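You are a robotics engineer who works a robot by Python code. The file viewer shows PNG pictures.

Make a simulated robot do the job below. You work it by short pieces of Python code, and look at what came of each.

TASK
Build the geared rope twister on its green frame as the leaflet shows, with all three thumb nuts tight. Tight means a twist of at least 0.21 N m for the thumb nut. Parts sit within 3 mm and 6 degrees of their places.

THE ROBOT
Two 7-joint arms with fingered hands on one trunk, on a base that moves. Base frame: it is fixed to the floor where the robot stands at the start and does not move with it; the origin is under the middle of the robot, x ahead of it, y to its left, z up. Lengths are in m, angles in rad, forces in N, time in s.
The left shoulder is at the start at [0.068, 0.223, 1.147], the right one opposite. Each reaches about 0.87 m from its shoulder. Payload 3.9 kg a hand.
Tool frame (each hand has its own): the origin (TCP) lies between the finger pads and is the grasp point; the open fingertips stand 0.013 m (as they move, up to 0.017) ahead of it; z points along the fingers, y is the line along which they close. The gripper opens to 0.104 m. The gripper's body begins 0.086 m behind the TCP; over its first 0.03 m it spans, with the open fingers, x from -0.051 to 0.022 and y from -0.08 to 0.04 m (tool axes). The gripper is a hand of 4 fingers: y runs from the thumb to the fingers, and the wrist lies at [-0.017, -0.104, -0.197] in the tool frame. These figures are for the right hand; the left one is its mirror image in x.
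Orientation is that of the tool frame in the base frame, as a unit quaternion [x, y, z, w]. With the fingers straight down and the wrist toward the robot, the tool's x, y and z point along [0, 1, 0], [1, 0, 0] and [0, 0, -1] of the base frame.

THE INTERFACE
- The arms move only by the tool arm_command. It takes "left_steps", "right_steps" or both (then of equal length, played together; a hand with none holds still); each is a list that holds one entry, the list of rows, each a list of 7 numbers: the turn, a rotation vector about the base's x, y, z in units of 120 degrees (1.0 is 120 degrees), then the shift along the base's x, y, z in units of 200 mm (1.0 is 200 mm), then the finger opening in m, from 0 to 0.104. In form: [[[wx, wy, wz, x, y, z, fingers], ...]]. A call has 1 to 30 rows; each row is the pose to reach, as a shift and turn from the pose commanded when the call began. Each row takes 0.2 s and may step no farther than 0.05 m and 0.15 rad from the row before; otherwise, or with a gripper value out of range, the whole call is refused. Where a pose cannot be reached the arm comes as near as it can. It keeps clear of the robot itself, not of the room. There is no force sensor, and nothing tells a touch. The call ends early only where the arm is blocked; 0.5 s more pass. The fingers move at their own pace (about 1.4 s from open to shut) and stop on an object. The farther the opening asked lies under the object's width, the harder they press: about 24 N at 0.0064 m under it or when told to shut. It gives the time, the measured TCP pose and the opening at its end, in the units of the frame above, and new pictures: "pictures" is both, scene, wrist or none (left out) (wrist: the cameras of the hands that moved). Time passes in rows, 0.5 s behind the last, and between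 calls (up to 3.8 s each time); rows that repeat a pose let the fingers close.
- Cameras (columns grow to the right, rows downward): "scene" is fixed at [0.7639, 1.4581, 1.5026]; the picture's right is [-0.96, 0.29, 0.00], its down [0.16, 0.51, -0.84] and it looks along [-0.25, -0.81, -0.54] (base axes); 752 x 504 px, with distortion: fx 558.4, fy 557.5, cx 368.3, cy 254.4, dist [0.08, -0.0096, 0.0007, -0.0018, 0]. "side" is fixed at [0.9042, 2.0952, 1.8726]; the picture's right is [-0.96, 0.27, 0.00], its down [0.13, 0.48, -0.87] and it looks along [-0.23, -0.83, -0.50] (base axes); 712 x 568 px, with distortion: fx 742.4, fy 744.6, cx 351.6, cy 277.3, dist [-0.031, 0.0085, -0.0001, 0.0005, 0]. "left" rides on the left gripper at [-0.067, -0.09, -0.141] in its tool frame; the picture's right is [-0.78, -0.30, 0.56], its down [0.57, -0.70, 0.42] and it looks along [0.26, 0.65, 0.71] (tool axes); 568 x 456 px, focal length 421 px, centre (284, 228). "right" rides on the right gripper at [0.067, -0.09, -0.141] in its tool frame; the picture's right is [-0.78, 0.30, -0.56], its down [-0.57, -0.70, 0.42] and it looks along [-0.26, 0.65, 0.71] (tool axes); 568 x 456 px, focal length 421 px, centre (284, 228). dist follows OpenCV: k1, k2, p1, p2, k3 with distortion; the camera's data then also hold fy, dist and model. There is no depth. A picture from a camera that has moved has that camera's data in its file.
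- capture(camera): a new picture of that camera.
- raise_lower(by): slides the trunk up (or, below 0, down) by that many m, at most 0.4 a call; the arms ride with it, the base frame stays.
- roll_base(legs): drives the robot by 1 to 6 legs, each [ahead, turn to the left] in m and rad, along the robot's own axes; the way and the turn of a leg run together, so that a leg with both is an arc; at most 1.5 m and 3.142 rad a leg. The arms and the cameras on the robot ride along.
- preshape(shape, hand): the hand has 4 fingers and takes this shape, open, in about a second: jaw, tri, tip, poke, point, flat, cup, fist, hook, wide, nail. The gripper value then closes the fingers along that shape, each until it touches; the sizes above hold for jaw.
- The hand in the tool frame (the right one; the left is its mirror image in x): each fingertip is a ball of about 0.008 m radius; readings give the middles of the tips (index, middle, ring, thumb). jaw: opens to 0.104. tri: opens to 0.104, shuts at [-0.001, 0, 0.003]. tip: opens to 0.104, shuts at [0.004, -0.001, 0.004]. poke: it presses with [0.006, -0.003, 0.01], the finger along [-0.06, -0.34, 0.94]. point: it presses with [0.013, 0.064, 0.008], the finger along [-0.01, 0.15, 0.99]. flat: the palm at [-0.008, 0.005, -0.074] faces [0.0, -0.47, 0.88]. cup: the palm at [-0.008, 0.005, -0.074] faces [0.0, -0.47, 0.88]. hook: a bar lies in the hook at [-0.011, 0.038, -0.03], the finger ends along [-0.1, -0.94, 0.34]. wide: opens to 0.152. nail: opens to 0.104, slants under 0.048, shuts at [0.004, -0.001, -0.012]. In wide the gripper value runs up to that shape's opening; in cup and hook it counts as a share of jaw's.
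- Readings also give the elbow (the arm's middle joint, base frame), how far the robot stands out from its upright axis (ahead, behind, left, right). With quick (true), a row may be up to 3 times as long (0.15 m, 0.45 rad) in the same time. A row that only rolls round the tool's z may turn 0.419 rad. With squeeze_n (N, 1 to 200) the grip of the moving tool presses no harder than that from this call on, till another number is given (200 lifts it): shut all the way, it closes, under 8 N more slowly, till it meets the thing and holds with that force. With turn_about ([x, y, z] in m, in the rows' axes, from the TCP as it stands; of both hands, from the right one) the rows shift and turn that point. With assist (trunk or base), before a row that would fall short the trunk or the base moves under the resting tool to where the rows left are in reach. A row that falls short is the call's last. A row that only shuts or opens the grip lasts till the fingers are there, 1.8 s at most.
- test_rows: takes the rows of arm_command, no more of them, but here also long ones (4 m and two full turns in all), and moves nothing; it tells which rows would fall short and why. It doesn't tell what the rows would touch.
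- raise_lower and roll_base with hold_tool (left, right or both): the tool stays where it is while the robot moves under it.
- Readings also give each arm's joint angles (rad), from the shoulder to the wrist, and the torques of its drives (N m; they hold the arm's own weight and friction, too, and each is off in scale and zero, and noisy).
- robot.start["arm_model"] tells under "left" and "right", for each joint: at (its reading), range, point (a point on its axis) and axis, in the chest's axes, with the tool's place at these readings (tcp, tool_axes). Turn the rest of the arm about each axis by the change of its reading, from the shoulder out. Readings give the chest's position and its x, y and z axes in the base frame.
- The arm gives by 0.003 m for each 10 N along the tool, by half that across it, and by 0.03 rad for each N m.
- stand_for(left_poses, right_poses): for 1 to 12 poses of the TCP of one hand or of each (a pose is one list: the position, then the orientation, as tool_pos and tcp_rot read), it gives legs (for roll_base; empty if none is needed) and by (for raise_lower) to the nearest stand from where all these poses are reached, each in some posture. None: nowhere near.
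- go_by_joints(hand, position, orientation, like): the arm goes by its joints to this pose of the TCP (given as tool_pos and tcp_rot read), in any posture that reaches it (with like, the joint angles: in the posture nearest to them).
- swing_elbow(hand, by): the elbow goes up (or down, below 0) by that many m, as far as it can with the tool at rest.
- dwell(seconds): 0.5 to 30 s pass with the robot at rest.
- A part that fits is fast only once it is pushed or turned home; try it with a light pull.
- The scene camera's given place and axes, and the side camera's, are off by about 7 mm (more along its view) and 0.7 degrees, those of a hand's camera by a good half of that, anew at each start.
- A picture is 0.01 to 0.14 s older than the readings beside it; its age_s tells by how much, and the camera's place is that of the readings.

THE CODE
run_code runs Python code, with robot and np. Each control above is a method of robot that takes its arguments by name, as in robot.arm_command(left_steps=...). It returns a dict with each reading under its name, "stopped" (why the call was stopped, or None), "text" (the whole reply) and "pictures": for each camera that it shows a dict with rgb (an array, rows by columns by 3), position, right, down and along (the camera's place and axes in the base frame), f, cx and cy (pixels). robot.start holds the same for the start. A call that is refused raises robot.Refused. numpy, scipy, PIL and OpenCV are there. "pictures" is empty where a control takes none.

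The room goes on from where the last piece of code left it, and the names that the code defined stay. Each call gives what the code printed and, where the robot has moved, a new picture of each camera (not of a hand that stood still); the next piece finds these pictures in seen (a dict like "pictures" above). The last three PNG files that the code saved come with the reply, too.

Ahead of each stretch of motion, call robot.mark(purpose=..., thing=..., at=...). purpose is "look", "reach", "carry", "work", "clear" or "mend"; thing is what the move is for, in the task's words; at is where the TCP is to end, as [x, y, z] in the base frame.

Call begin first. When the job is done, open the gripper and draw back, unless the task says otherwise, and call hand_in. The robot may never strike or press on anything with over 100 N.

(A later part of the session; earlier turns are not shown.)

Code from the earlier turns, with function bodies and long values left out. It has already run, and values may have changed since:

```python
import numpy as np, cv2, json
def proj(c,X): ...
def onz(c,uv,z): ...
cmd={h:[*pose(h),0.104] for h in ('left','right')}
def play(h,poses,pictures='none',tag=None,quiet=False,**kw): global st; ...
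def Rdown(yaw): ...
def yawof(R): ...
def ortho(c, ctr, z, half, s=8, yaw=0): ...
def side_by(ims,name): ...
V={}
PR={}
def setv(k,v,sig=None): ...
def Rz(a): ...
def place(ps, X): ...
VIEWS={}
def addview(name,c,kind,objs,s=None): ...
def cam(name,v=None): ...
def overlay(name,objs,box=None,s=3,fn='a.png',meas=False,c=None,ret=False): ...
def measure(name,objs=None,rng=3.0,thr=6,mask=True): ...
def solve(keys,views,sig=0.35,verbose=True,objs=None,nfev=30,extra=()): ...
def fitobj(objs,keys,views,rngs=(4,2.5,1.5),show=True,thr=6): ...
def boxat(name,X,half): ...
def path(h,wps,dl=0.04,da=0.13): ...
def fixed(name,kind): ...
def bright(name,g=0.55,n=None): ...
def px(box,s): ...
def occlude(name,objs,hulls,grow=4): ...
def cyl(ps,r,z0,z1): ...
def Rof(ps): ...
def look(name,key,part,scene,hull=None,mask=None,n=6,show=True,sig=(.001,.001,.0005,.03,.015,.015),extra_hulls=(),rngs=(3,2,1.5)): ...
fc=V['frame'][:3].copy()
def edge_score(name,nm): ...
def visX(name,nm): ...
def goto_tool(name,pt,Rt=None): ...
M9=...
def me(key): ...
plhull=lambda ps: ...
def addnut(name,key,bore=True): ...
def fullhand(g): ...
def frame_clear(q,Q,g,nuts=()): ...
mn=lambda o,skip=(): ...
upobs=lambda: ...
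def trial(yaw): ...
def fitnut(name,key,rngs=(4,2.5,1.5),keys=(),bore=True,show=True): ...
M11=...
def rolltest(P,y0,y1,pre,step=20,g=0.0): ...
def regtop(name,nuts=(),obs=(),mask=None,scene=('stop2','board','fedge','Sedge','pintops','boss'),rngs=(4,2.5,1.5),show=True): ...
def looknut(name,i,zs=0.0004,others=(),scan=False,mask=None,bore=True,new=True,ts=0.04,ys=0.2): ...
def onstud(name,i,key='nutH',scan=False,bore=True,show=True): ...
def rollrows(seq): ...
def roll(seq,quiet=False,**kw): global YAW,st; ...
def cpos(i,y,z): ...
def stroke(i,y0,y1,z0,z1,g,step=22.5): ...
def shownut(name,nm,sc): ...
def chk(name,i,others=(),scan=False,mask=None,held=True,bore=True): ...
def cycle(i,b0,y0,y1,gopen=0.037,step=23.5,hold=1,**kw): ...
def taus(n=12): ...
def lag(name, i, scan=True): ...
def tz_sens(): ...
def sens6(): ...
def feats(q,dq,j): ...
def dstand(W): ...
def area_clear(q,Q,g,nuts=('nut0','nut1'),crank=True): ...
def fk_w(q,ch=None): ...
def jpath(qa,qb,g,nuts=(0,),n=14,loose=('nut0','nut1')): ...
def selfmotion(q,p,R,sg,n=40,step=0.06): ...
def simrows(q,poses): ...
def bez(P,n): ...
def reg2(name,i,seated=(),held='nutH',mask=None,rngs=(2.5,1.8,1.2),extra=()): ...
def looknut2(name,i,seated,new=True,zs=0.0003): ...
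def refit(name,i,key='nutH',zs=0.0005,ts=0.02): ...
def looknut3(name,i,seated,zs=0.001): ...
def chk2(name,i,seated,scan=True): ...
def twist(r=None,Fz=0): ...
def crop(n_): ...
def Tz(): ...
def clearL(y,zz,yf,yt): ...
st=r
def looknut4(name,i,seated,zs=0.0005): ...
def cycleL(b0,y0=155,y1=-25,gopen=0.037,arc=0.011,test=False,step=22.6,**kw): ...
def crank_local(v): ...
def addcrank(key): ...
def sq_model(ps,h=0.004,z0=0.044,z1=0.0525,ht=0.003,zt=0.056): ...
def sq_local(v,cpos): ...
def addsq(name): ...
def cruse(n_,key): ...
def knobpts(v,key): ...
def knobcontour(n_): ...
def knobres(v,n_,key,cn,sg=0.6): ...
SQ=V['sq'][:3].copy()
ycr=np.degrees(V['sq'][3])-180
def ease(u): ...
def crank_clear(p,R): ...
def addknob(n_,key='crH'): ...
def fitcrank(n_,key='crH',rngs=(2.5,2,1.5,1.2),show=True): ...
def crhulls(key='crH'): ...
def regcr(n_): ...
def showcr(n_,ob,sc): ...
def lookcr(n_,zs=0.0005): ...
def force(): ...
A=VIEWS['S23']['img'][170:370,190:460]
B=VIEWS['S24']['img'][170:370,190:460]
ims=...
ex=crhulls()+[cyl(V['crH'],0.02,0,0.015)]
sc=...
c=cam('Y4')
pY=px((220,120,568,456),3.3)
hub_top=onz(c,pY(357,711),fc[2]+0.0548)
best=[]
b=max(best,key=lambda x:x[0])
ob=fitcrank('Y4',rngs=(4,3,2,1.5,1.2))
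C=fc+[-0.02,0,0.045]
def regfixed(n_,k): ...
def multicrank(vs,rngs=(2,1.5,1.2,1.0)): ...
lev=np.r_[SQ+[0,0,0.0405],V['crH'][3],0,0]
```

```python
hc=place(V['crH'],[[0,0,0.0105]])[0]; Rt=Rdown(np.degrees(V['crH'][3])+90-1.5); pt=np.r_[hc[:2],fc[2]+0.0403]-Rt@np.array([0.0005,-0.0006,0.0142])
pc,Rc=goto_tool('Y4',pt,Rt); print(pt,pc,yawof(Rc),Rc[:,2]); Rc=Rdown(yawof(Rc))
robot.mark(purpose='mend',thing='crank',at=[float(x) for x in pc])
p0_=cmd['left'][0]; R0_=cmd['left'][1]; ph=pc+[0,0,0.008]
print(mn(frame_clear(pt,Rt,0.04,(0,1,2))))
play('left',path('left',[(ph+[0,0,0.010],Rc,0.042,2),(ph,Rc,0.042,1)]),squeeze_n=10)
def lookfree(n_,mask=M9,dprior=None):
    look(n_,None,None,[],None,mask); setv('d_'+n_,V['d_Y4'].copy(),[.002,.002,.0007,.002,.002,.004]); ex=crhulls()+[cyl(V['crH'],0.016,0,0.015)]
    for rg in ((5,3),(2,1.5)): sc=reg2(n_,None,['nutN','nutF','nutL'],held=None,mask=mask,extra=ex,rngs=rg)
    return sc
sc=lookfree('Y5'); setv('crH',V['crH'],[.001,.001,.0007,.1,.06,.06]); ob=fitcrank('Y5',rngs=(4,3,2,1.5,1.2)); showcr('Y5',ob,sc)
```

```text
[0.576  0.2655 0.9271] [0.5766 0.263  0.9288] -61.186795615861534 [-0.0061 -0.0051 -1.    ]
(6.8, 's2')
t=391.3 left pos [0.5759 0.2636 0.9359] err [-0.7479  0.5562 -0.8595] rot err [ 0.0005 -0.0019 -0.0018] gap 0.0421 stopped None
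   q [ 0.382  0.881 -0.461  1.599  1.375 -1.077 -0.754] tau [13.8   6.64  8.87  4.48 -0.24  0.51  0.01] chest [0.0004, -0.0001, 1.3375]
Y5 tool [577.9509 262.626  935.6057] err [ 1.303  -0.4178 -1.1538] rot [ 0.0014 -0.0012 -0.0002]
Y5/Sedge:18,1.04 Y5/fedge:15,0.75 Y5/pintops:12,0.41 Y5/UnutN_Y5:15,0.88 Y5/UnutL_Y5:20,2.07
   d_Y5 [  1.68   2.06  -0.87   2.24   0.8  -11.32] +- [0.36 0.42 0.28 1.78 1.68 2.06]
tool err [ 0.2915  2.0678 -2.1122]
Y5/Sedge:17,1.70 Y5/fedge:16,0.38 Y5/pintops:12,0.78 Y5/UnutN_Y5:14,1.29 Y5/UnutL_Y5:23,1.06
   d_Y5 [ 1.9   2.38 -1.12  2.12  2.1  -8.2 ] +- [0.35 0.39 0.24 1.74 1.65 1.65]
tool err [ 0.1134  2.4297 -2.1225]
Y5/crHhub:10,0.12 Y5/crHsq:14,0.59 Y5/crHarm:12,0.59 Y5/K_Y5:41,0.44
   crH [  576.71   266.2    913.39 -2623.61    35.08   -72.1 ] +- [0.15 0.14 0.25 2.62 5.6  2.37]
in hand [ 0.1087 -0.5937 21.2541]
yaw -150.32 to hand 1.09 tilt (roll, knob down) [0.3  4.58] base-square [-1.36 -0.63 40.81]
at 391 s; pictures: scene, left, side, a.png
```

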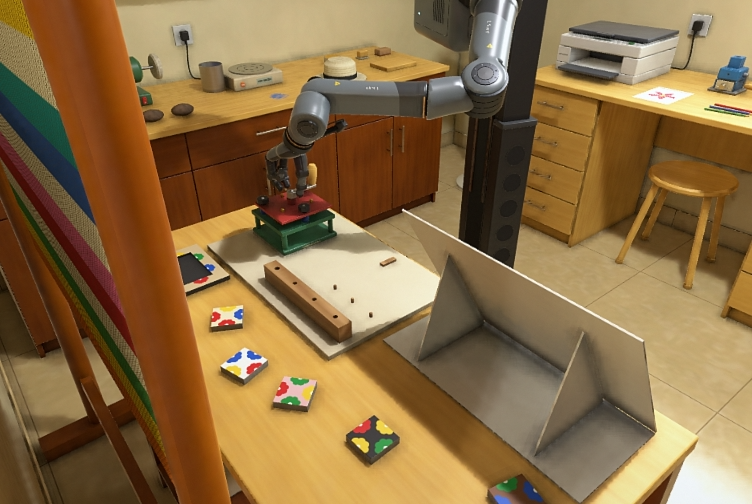

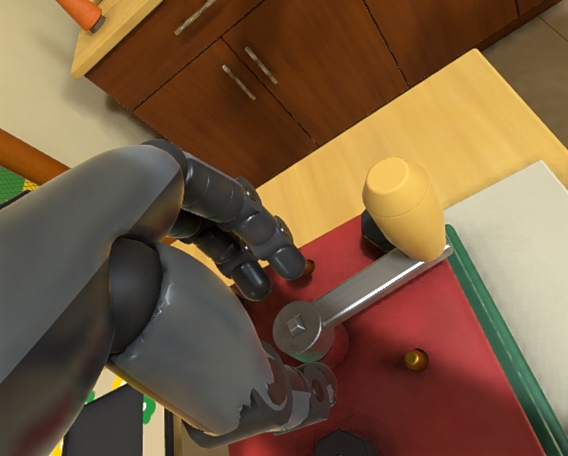

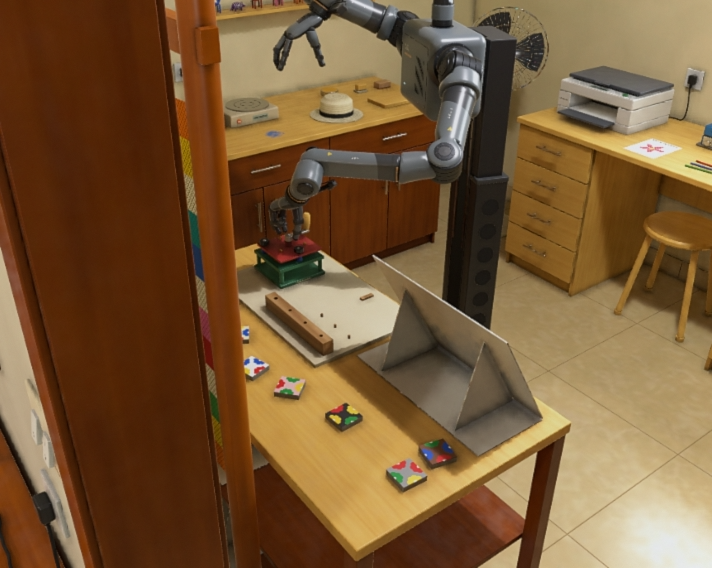

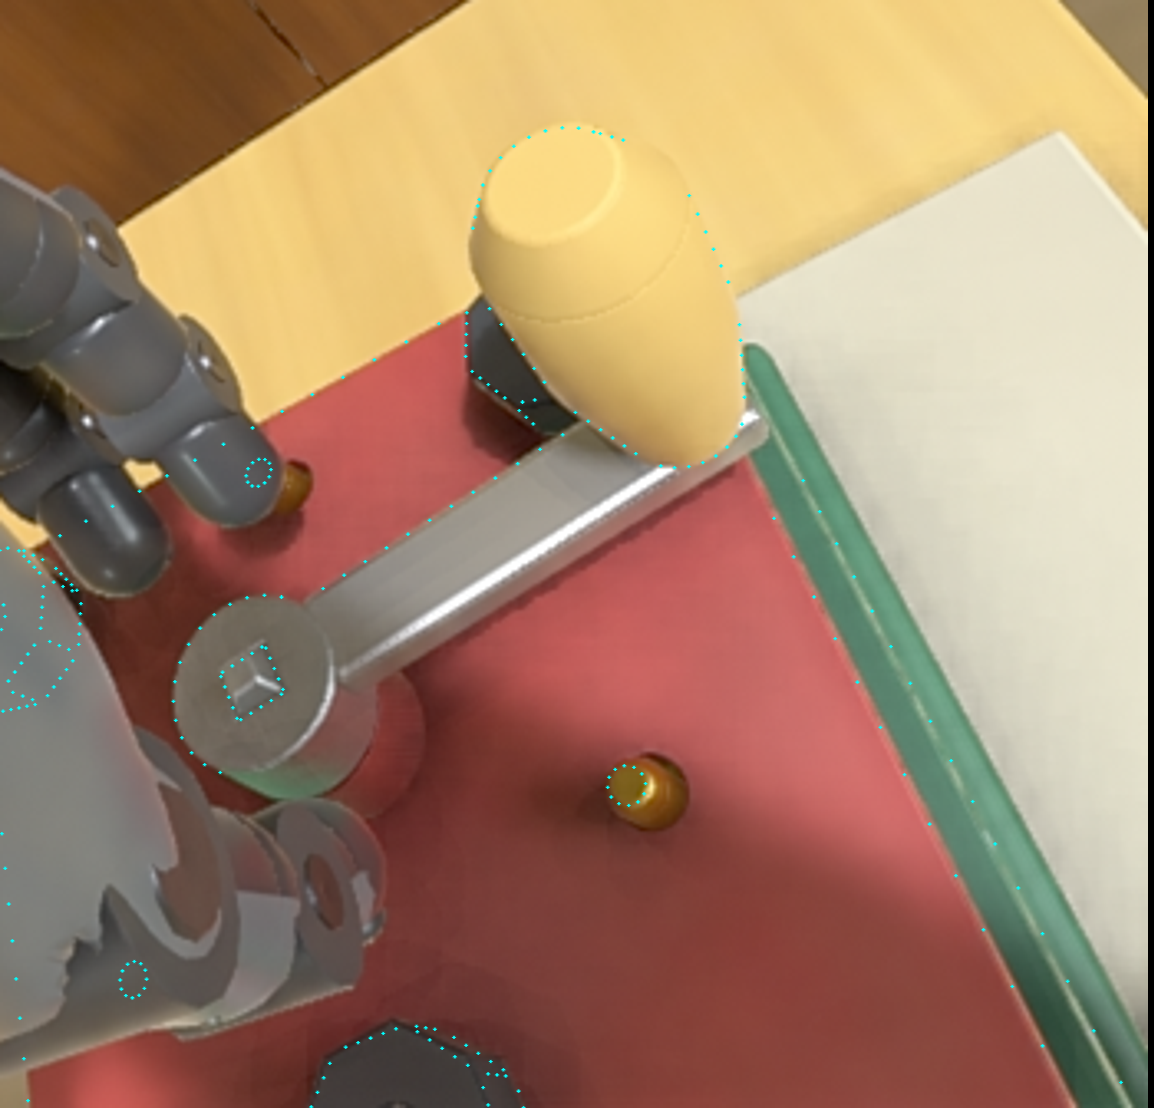

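```python
R=cmd['left'][1]; p=cmd['left'][0]+R@np.array([-0.0009,0,0.0072]); y0_=yawof(R); dy=np.degrees(V['frame'][3]-V['crH'][3]); print(dy)
play('left',[(p,R,0.042),(p,R,0.0),(p,R,0.0),(p,Rdown(y0_+dy/2),0.0),(p,Rdown(y0_+dy),0.0)],squeeze_n=10); print(twist(),st['left_fingertips'])
v=V['crH'].copy(); rv=Rz(np.radians(dy))@np.r_[v[4:],0]; V['crH']=np.r_[v[:3],v[3]+np.radians(dy),rv[:2]]
sc=lookfree('Y6',M11)
def scancrank(n_,yaws=np.arange(-4,4.1,1),rolls=(-2,0,2),downs=(0,1.5,3,4.5,6)):
    v0=V['crH'].copy(); best=[]
    for dy_ in yaws:
      for r_ in rolls:
        for k_ in downs:
            y_=v0[3]+np.radians(dy_); rv=Rz(y_)@np.radians([r_,k_,0]); V['crH']=np.r_[v0[:3],y_,rv[:2]]; addcrank('crH'); cruse(n_,'crH')
            best.append((edge_score(n_,addknob(n_))+0.5*edge_score(n_,'crHarm'),dy_,r_,k_,V['crH'].copy()))
    b=max(best,key=lambda x:x[0]); print(b[:4]); setv('crH',b[4],[.001,.001,.0007,.1,.06,.06])
scancrank('Y6'); ob=fitcrank('Y6',rngs=(4,3,2,1.5,1.2)); print('to frame',np.degrees(V['crH'][3]-V['frame'][3])); showcr('Y6',ob,sc)
side_by([overlay('Y6',[],boxat('Y6',place(V['crH'],[[0,0,0.0145]])[0],28),14,ret=True,c=bright('Y6',1.0))],'b.png')
```

```text
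-9.650084253874201
t=393.8 left pos [0.5765 0.2635 0.9287] err [ 0.6407  0.8899 -0.8595] rot err [-0.0013 -0.0043 -0.0028] gap 0.0154 stopped None
   q [ 0.443  0.855 -0.476  1.504  1.47  -1.164 -0.969] tau [13.94  5.8   7.61  4.7   0.29  0.23  0.11] chest [0.0002, 0.0001, 1.3375]
('res', array([ 0.29, -0.22,  0.1 ]), 'Fx,Fy,Tz', array([-1.37, -0.8 ,  0.05])) [[-0.0076, 0.0157, 0.0037], [0.011, 0.0152, 0.0043], [0.0298, -0.0069, -0.0602], [0.0004, -0.0179, 0.0035]]
Y6 tool [576.6517 261.9667 930.1489] err [ 0.7924 -0.6434  0.5894] rot [ 0.0002 -0.0055 -0.0027]
Y6/Sedge:18,1.11 Y6/fedge:2,3.60 Y6/pintops:24,0.86 Y6/UnutN_Y6:36,0.70 Y6/UnutL_Y6:21,0.86
   d_Y6 [ 1.24  2.51 -1.88  1.57  2.46 -9.73] +- [0.37 0.34 0.22 1.69 1.77 1.38]
tool err [0.4221 2.7568 0.5596]
Y6/Sedge:18,1.02 Y6/fedge:6,1.25 Y6/pintops:21,0.47 Y6/UnutN_Y6:38,0.60 Y6/UnutL_Y6:23,0.52
   d_Y6 [ 1.25  2.66 -1.9   1.19  2.53 -8.74] +- [0.34 0.33 0.19 1.62 1.63 1.23]
tool err [0.4164 2.8277 0.5053]
(3.6946091735564472, np.float64(4.0), 2, 3)
Y6/crHhub:5,0.69 Y6/crHsq:15,0.48 Y6/crHarm:11,0.58 Y6/K_Y6:42,0.38
   crH [  577.09   265.26   913.82 -2762.4     17.24   -42.9 ] +- [0.13 0.17 0.26 2.68 5.66 2.34]
in hand [ 0.5033  0.4351 16.2571]
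yaw -158.27 to hand 2.98 tilt (roll, knob down) [-0.01  2.65] base-square [-0.97 -1.58 41.24]
to frame 1.6980121993026123
at 394 s; pictures: scene, left, side, a.png, b.png
```

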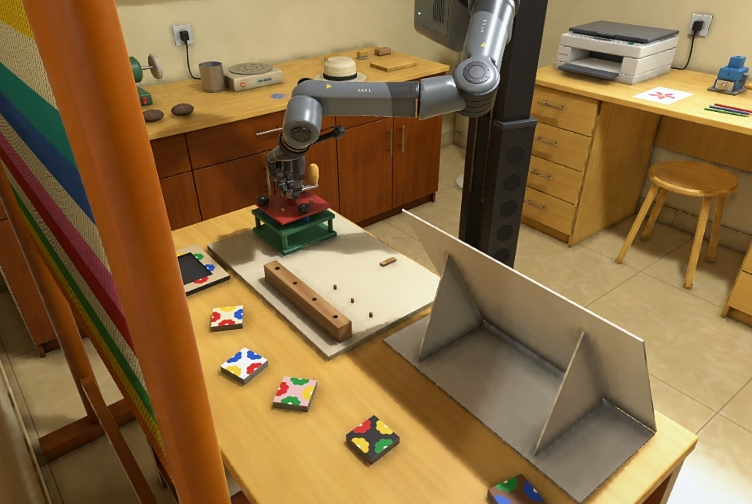

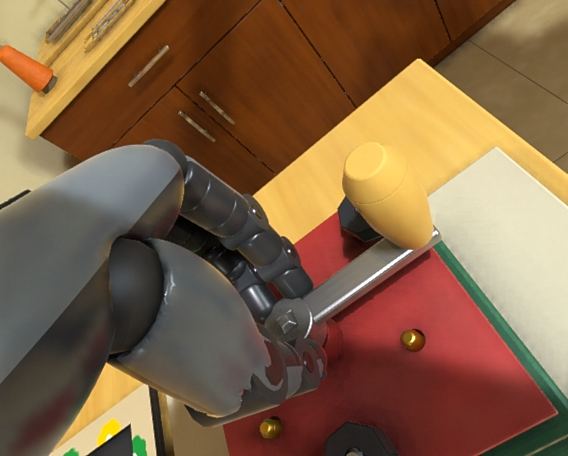

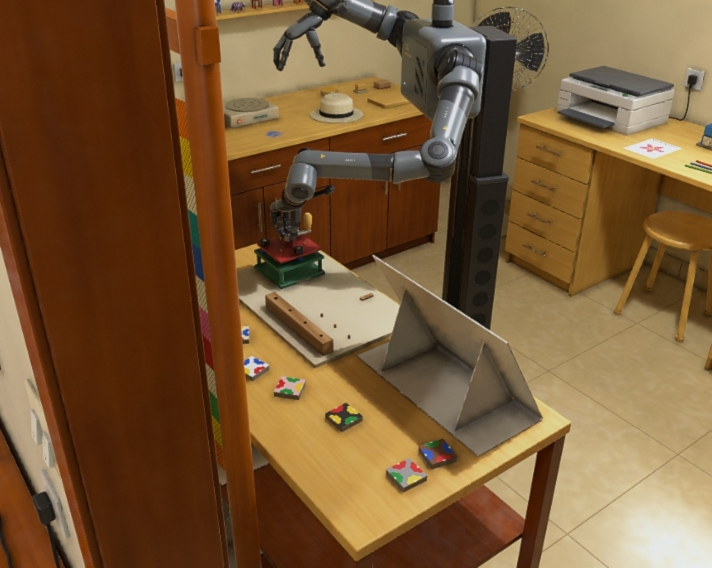

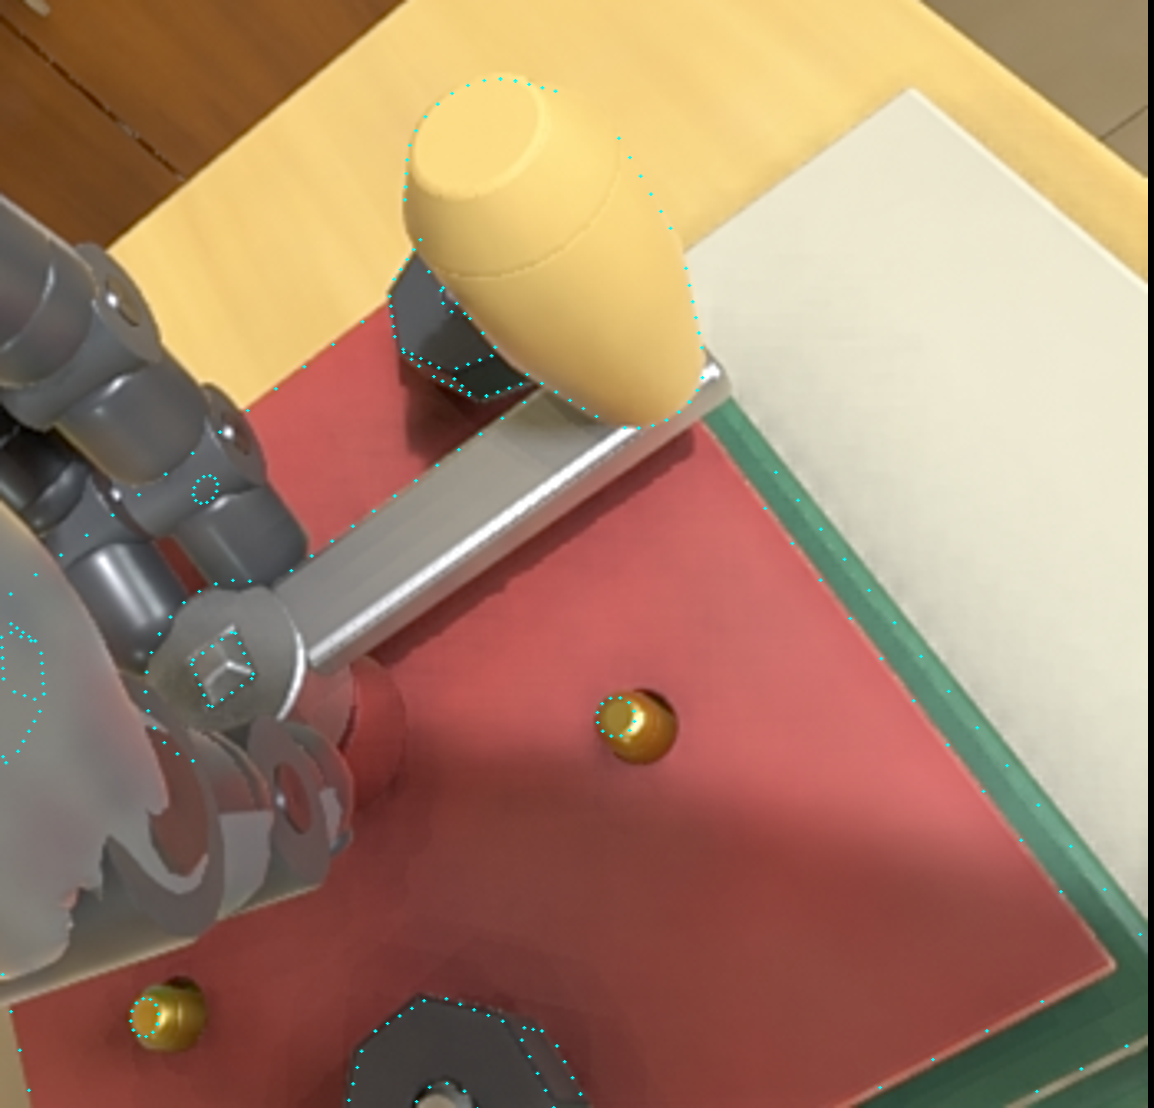

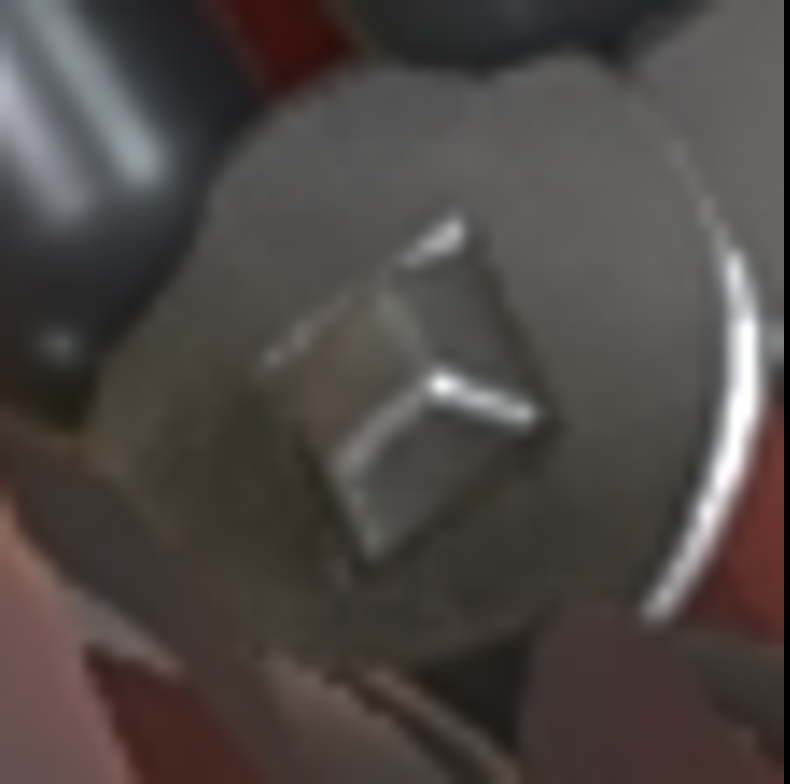

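```python
p=cmd['left'][0].copy()+[0.0005,0.0006,0]; y0_=yawof(cmd['left'][1])
play('left',[(p,Rdown(y0_-5),0.0),(p+[0,0,-0.001],Rdown(y0_-2),0.0)],squeeze_n=10)
R=cmd['left'][1]; p=cmd['left'][0].copy()
robot.mark(purpose='clear',thing='crank',at=[float(x) for x in p+[0,0,0.04]])
play('left',[(p,R,0.048),(p+[0,0,0.014],R,0.05),(p+[0,0,0.04],R,0.052)])
V['crH'][3]-=np.radians(2)
sc=lookfree('Y7',M9); scancrank('Y7'); ob=fitcrank('Y7',rngs=(4,3,2,1.5,1.2)); print('to frame',np.degrees(V['crH'][3]-V['frame'][3])); showcr('Y7',ob,sc)
side_by([overlay('Y7',[],boxat('Y7',place(V['crH'],[[0,0,0.0145]])[0],28),14,ret=True,c=bright('Y7',1.0))],'b.png')
```

```text
t=394.7 left pos [0.5755 0.2638 0.9294] err [-0.8593  0.5899  0.8405] rot err [-0.0034 -0.0046 -0.0044] gap 0.016 stopped None
   q [ 0.457  0.85  -0.478  1.48   1.489 -1.187 -1.016] tau [13.85  6.03  7.54  4.65  0.11  0.19  0.07] chest [-0.0003, 0.0001, 1.3375]
t=397.0 left pos [0.5743 0.2616 0.9696] err [-2.0593 -1.6101  1.0405] rot err [-0.0014 -0.0043 -0.0044] gap 0.0513 stopped None
   q [ 0.468  0.915 -0.457  1.573  1.524 -1.222 -0.941] tau [13.9   7.5   9.16  3.83  0.    0.33 -0.04] chest [-0.0004, -0.0002, 1.3371]
Y7 tool [575.4703 263.1775 970.0494] err [-0.889  -0.0326  1.4899] rot [ 0.0015 -0.0066 -0.0052]
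Y7/Sedge:28,0.40 Y7/fedge:15,3.72 Y7/pintops:31,1.16 Y7/UnutN_Y7:39,1.64 Y7/UnutL_Y7:21,1.09
   d_Y7 [ 1.93  1.1  -0.55  2.63  3.33 -3.53] +- [0.43 0.42 0.23 1.65 1.67 1.67]
tool err [-1.6215  1.6999  0.6244]
Y7/Sedge:28,0.41 Y7/fedge:9,0.96 Y7/pintops:30,0.85 Y7/UnutN_Y7:37,1.06 Y7/UnutL_Y7:21,0.97
   d_Y7 [ 1.85  1.19 -0.67  2.35  3.22 -3.09] +- [0.42 0.41 0.22 1.62 1.63 1.52]
tool err [-1.6228  1.7968  0.7141]
(3.9034228102616906, np.float64(3.0), -2, 3)
Y7/crHhub:12,0.31 Y7/crHsq:17,0.58 Y7/crHarm:12,0.47 Y7/K_Y7:44,0.47
   crH [  576.84   266.84   914.05 -2702.55    47.97   -55.89] +- [0.17 0.15 0.3  3.22 6.05 3.21]
in hand [ 1.9015 -1.1303 55.2545]
yaw -154.84 to hand 8.26 tilt (roll, knob down) [-1.13  4.07] base-square [-1.23  0.01 41.47]
to frame 5.127146764460769
at 397 s; pictures: scene, left, side, a.png, b.png
```

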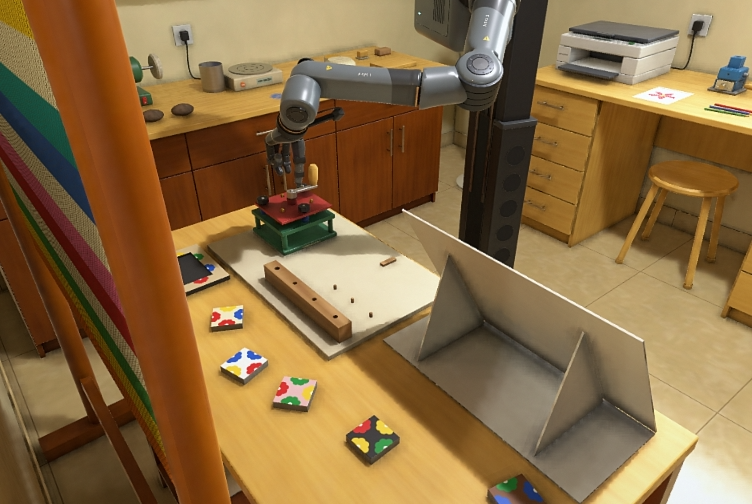

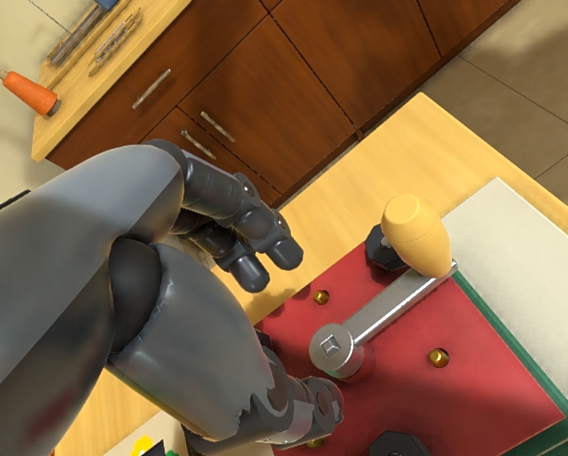

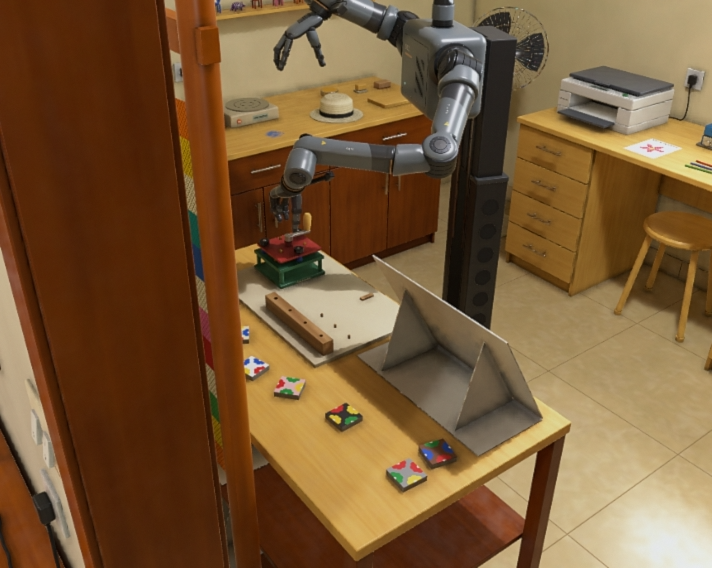

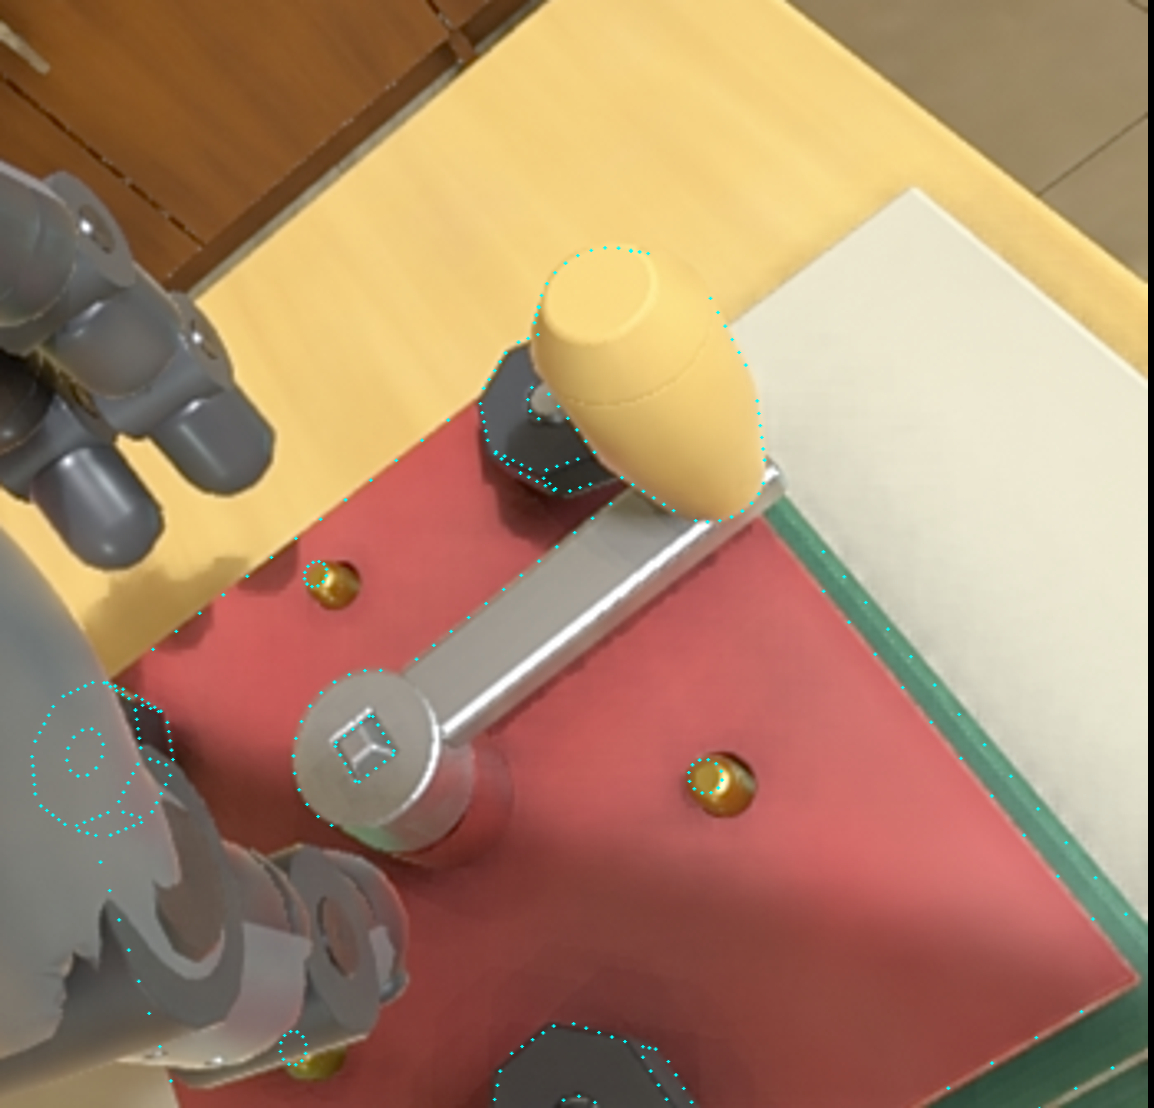

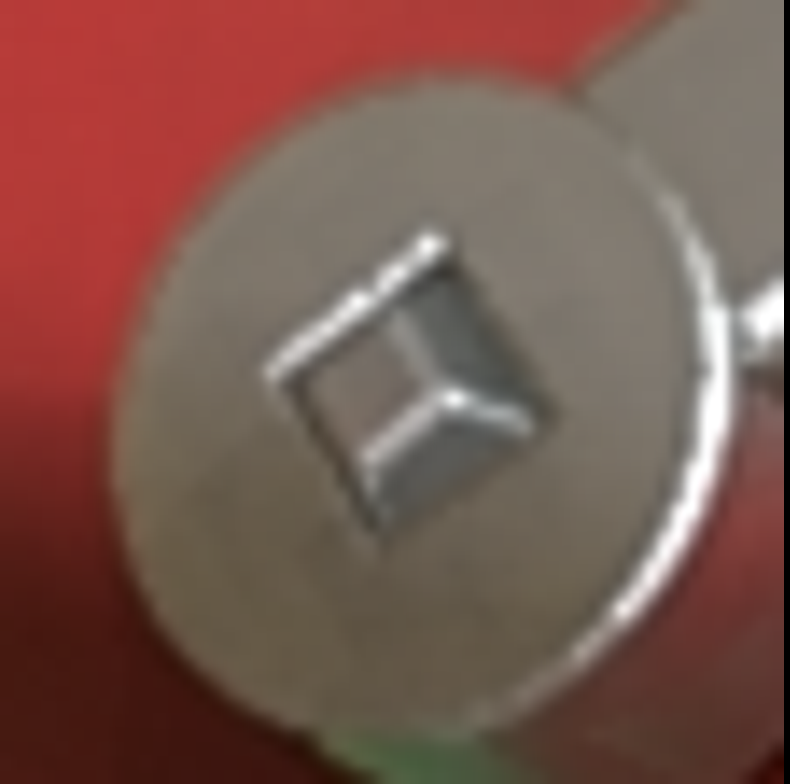

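```python
def tipview(n_,guess,z=0.0578,s=45,half=0.0065):
    c=dict(cam(n_)); c['rgb']=np.clip(VIEWS[n_]['img'],0,255).astype(np.float32); ctr=onz(c,guess,fc[2]+z)
    im=ortho(c,ctr,fc[2]+z,half,s,np.degrees(V['frame'][3])); g=im.mean(2); lo,hi=np.percentile(g,1),np.percentile(g,97); im=np.clip((im-lo)/(hi-lo)*230+10,0,255).astype(np.uint8)
    n=im.shape[0]
    for k in range(0,n,90): im[k,::6]=(0,255,255); im[::6,k]=(0,255,255)
    return im
gs={'X9':(280,321),'Y4':(326,334),'Y5':(294,324),'Y6':(285,320),'Y7':(328,345)}
side_by([tipview(n_,np.array(gs[n_],float),s=40,half=0.0055) for n_ in ('X9','Y4','Y6','Y7')],'a.png')
fixed('S26','S'); regfixed('S26','scene'); regfixed('D26','side'); setv('crH',V['crH'],[.001,.001,.001,.1,.1,.1]); multicrank(['Y7','S26','D26'])
side_by([overlay(n_,['K_'+n_,'crHhub'],boxat(n_,fc+[-0.035,-0.015,0.07],32),12,ret=True) for n_ in ('S26','D26')],'b.png')
```

```text
S26/Sedge:41,0.19 S26/fedge:53,0.21 S26/UnutF_S26:63,0.54 S26/UnutL_S26:61,0.22
   d_S26 [ 1.65  1.02 -0.09 -0.01 -0.02 -0.05] +- [0.45 0.42 0.96 0.3  0.3  0.3 ]
D26/Sedge:28,0.08 D26/fedge:44,0.16 D26/UnutF_D26:50,0.71 D26/UnutL_D26:67,0.46
   d_D26 [ 1.56  1.37 -0.08  0.02 -0.04 -0.02] +- [0.66 0.64 0.99 0.29 0.29 0.3 ]
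Y7/crHhub:12,0.26 Y7/crHsq:17,0.48 Y7/crHarm:12,0.57 Y7/K_Y7:44,0.61 S26/K_S26:47,0.27 D26/K_D26:46,0.21
   crH [  577.1    266.87   913.75 -2697.64    58.11   -60.53] +- [0.11 0.14 0.21 3.21 5.02 2.87]
to frame 5.41 tilt (roll, knob down) [-1.52  4.56] base [-0.97  0.03 41.17]
at 397 s; pictures: a.png, b.png
```

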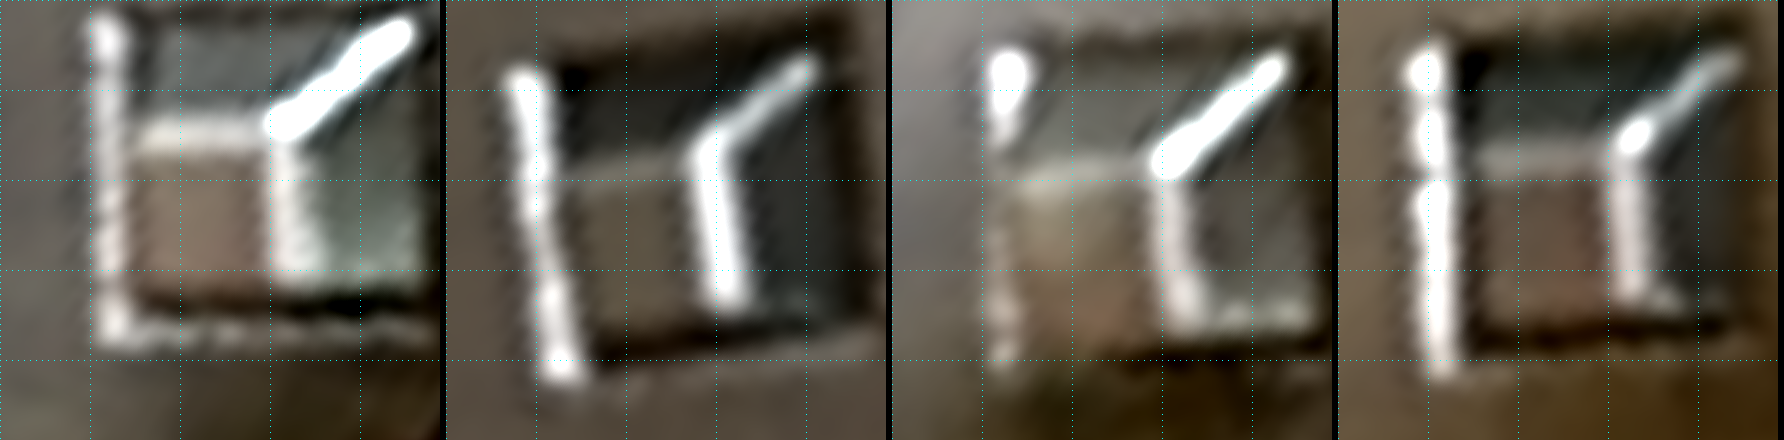

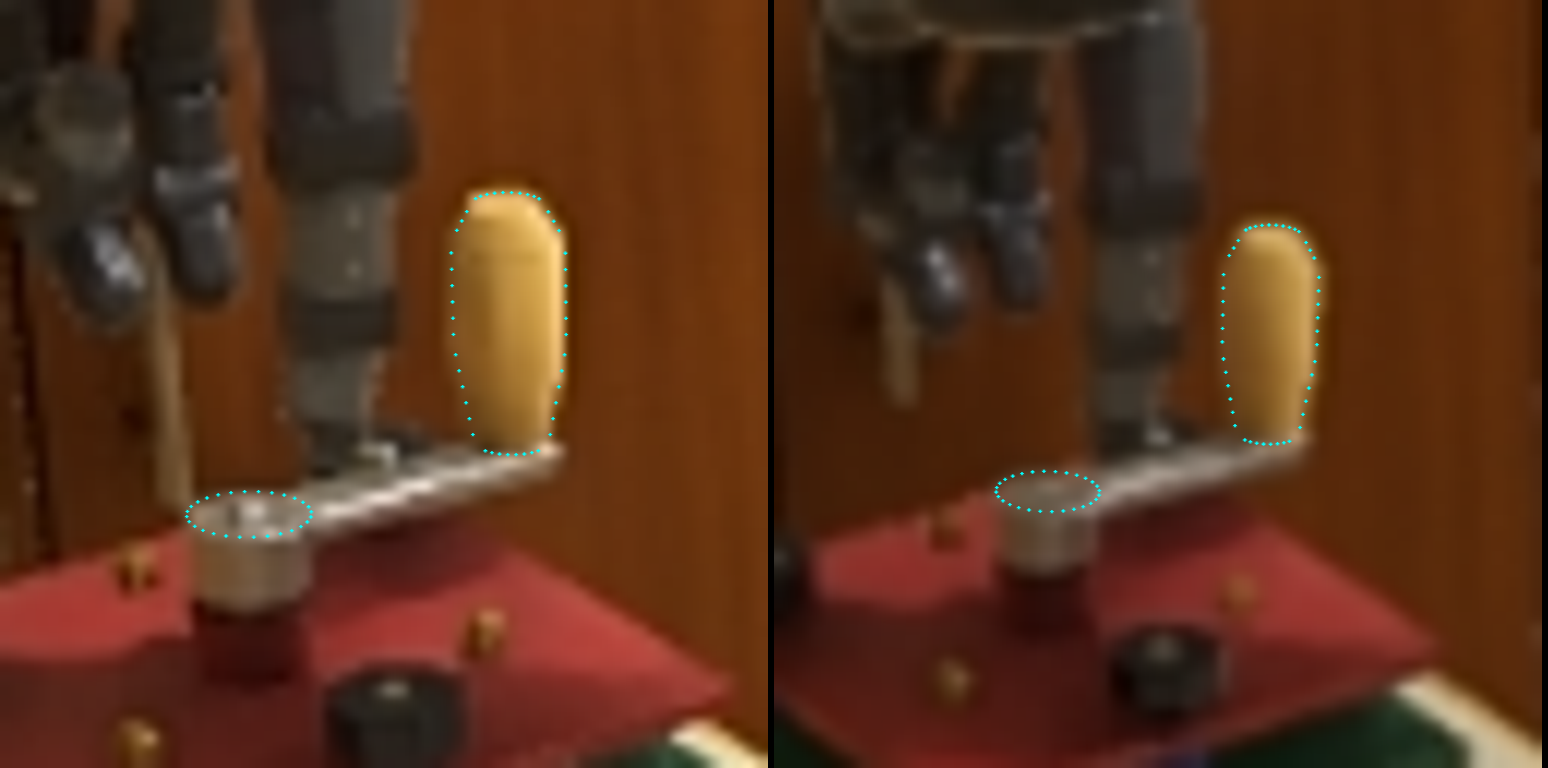

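```python
hc=place(V['crH'],[[0,0,0.0105]])[0]; Rt=Rdown(np.degrees(V['crH'][3])+90-1.1); pt=np.r_[hc[:2],fc[2]+0.0403]-Rt@np.array([0.0005,-0.0006,0.0142])
pc,Rc=goto_tool('Y7',pt,Rt); print(pt,pc,yawof(Rc),p); y0_=yawof(Rc); Rc=Rdown(y0_)
pc=np.array([0.5*(pc[0]+0.5763),0.5*(pc[1]+0.2632),0.9288]); print(pc)
robot.mark(purpose='mend',thing='crank',at=[float(x) for x in pc])
play('left',path('left',[(pc+[0,0,0.014],Rc,0.042,2),(pc,Rc,0.042,2)])+[(pc,Rc,0.0),(pc,Rc,0.0),(pc,Rdown(y0_-7.7),0.0),(pc,Rdown(y0_-15.4),0.0)],squeeze_n=10); print(twist(),st['left_fingertips'])
V['crH']=np.r_[SQ+[-0.0008,-0.0005,0.041],V['frame'][3]+np.radians(-8),0,0]
sc=lookfree('Y8',M11); scancrank('Y8'); ob=fitcrank('Y8',rngs=(4,3,2,1.5,1.2)); print('to frame',np.degrees(V['crH'][3]-V['frame'][3])); showcr('Y8',ob,sc)
side_by([tipview(n_,np.array(gs.get(n_,proj(cam(n_),place(V['crH'],[[0,0,0.017]]))[0]),float),s=40,half=0.0055) for n_ in ('Y6','Y7','Y8')],'b.png')
```

```text
[0.5763 0.2655 0.9271] [0.5779 0.2637 0.9264] -65.39222032616232 [0.5764 0.2632 0.9286]
[0.5771 0.2635 0.9288]
t=400.2 left pos [0.5765 0.2644 0.9283] err [-0.5892  0.9454 -0.5   ] rot err [-0.0057 -0.0045 -0.0026] gap 0.0138 stopped None
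   q [ 0.518  0.836 -0.504  1.4    1.555 -1.265 -1.168] tau [15.85  7.15  8.68  4.07 -0.21  0.28  0.01] chest [0.0003, 0.0, 1.3371]
('res', array([-0.36, -0.06,  0.  ]), 'Fx,Fy,Tz', array([0.03, 1.64, 0.04])) [[-0.0084, 0.0127, 0.0033], [0.0113, 0.0126, 0.0041], [0.0301, -0.0073, -0.0614], [-0.0006, -0.0188, 0.0034]]
Y8 tool [578.3022 263.9897 928.3996] err [ 1.213   0.5352 -0.4004] rot [-0.0043 -0.004  -0.0025]
Y8/Sedge:19,3.64 Y8/fedge:6,0.17 Y8/pintops:24,1.02 Y8/UnutN_Y8:39,0.66 Y8/UnutL_Y8:39,1.06
   d_Y8 [ 1.34  0.48 -2.06  0.81  1.87 -7.08] +- [0.34 0.33 0.17 1.58 1.54 1.46]
tool err [0.1453 2.4029 0.4131]
Y8/Sedge:21,0.38 Y8/fedge:6,0.14 Y8/pintops:22,1.01 Y8/UnutN_Y8:36,0.63 Y8/UnutL_Y8:38,0.86
   d_Y8 [ 1.47  0.49 -2.14  0.78  2.36 -7.19] +- [0.32 0.3  0.15 1.46 1.49 1.35]
tool err [0.085  2.4573 0.4535]
(3.6646477257434427, np.float64(-1.0), 2, 0)
Y8/crHhub:6,0.76 Y8/crHsq:13,0.27 Y8/crHarm:11,0.46 Y8/K_Y8:41,0.36
   crH [  577.36   267.27   913.97 -2936.14   -10.58   -21.69] +- [0.12 0.16 0.21 2.89 5.6  2.2 ]
in hand [ 0.2454 -1.3692 15.2788]
yaw -168.23 to hand 2.92 tilt (roll, knob down) [0.85 1.09] base-square [-0.7   0.44 41.39]
to frame -8.256522185435735
at 400 s; pictures: scene, left, side, a.png, b.png
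```

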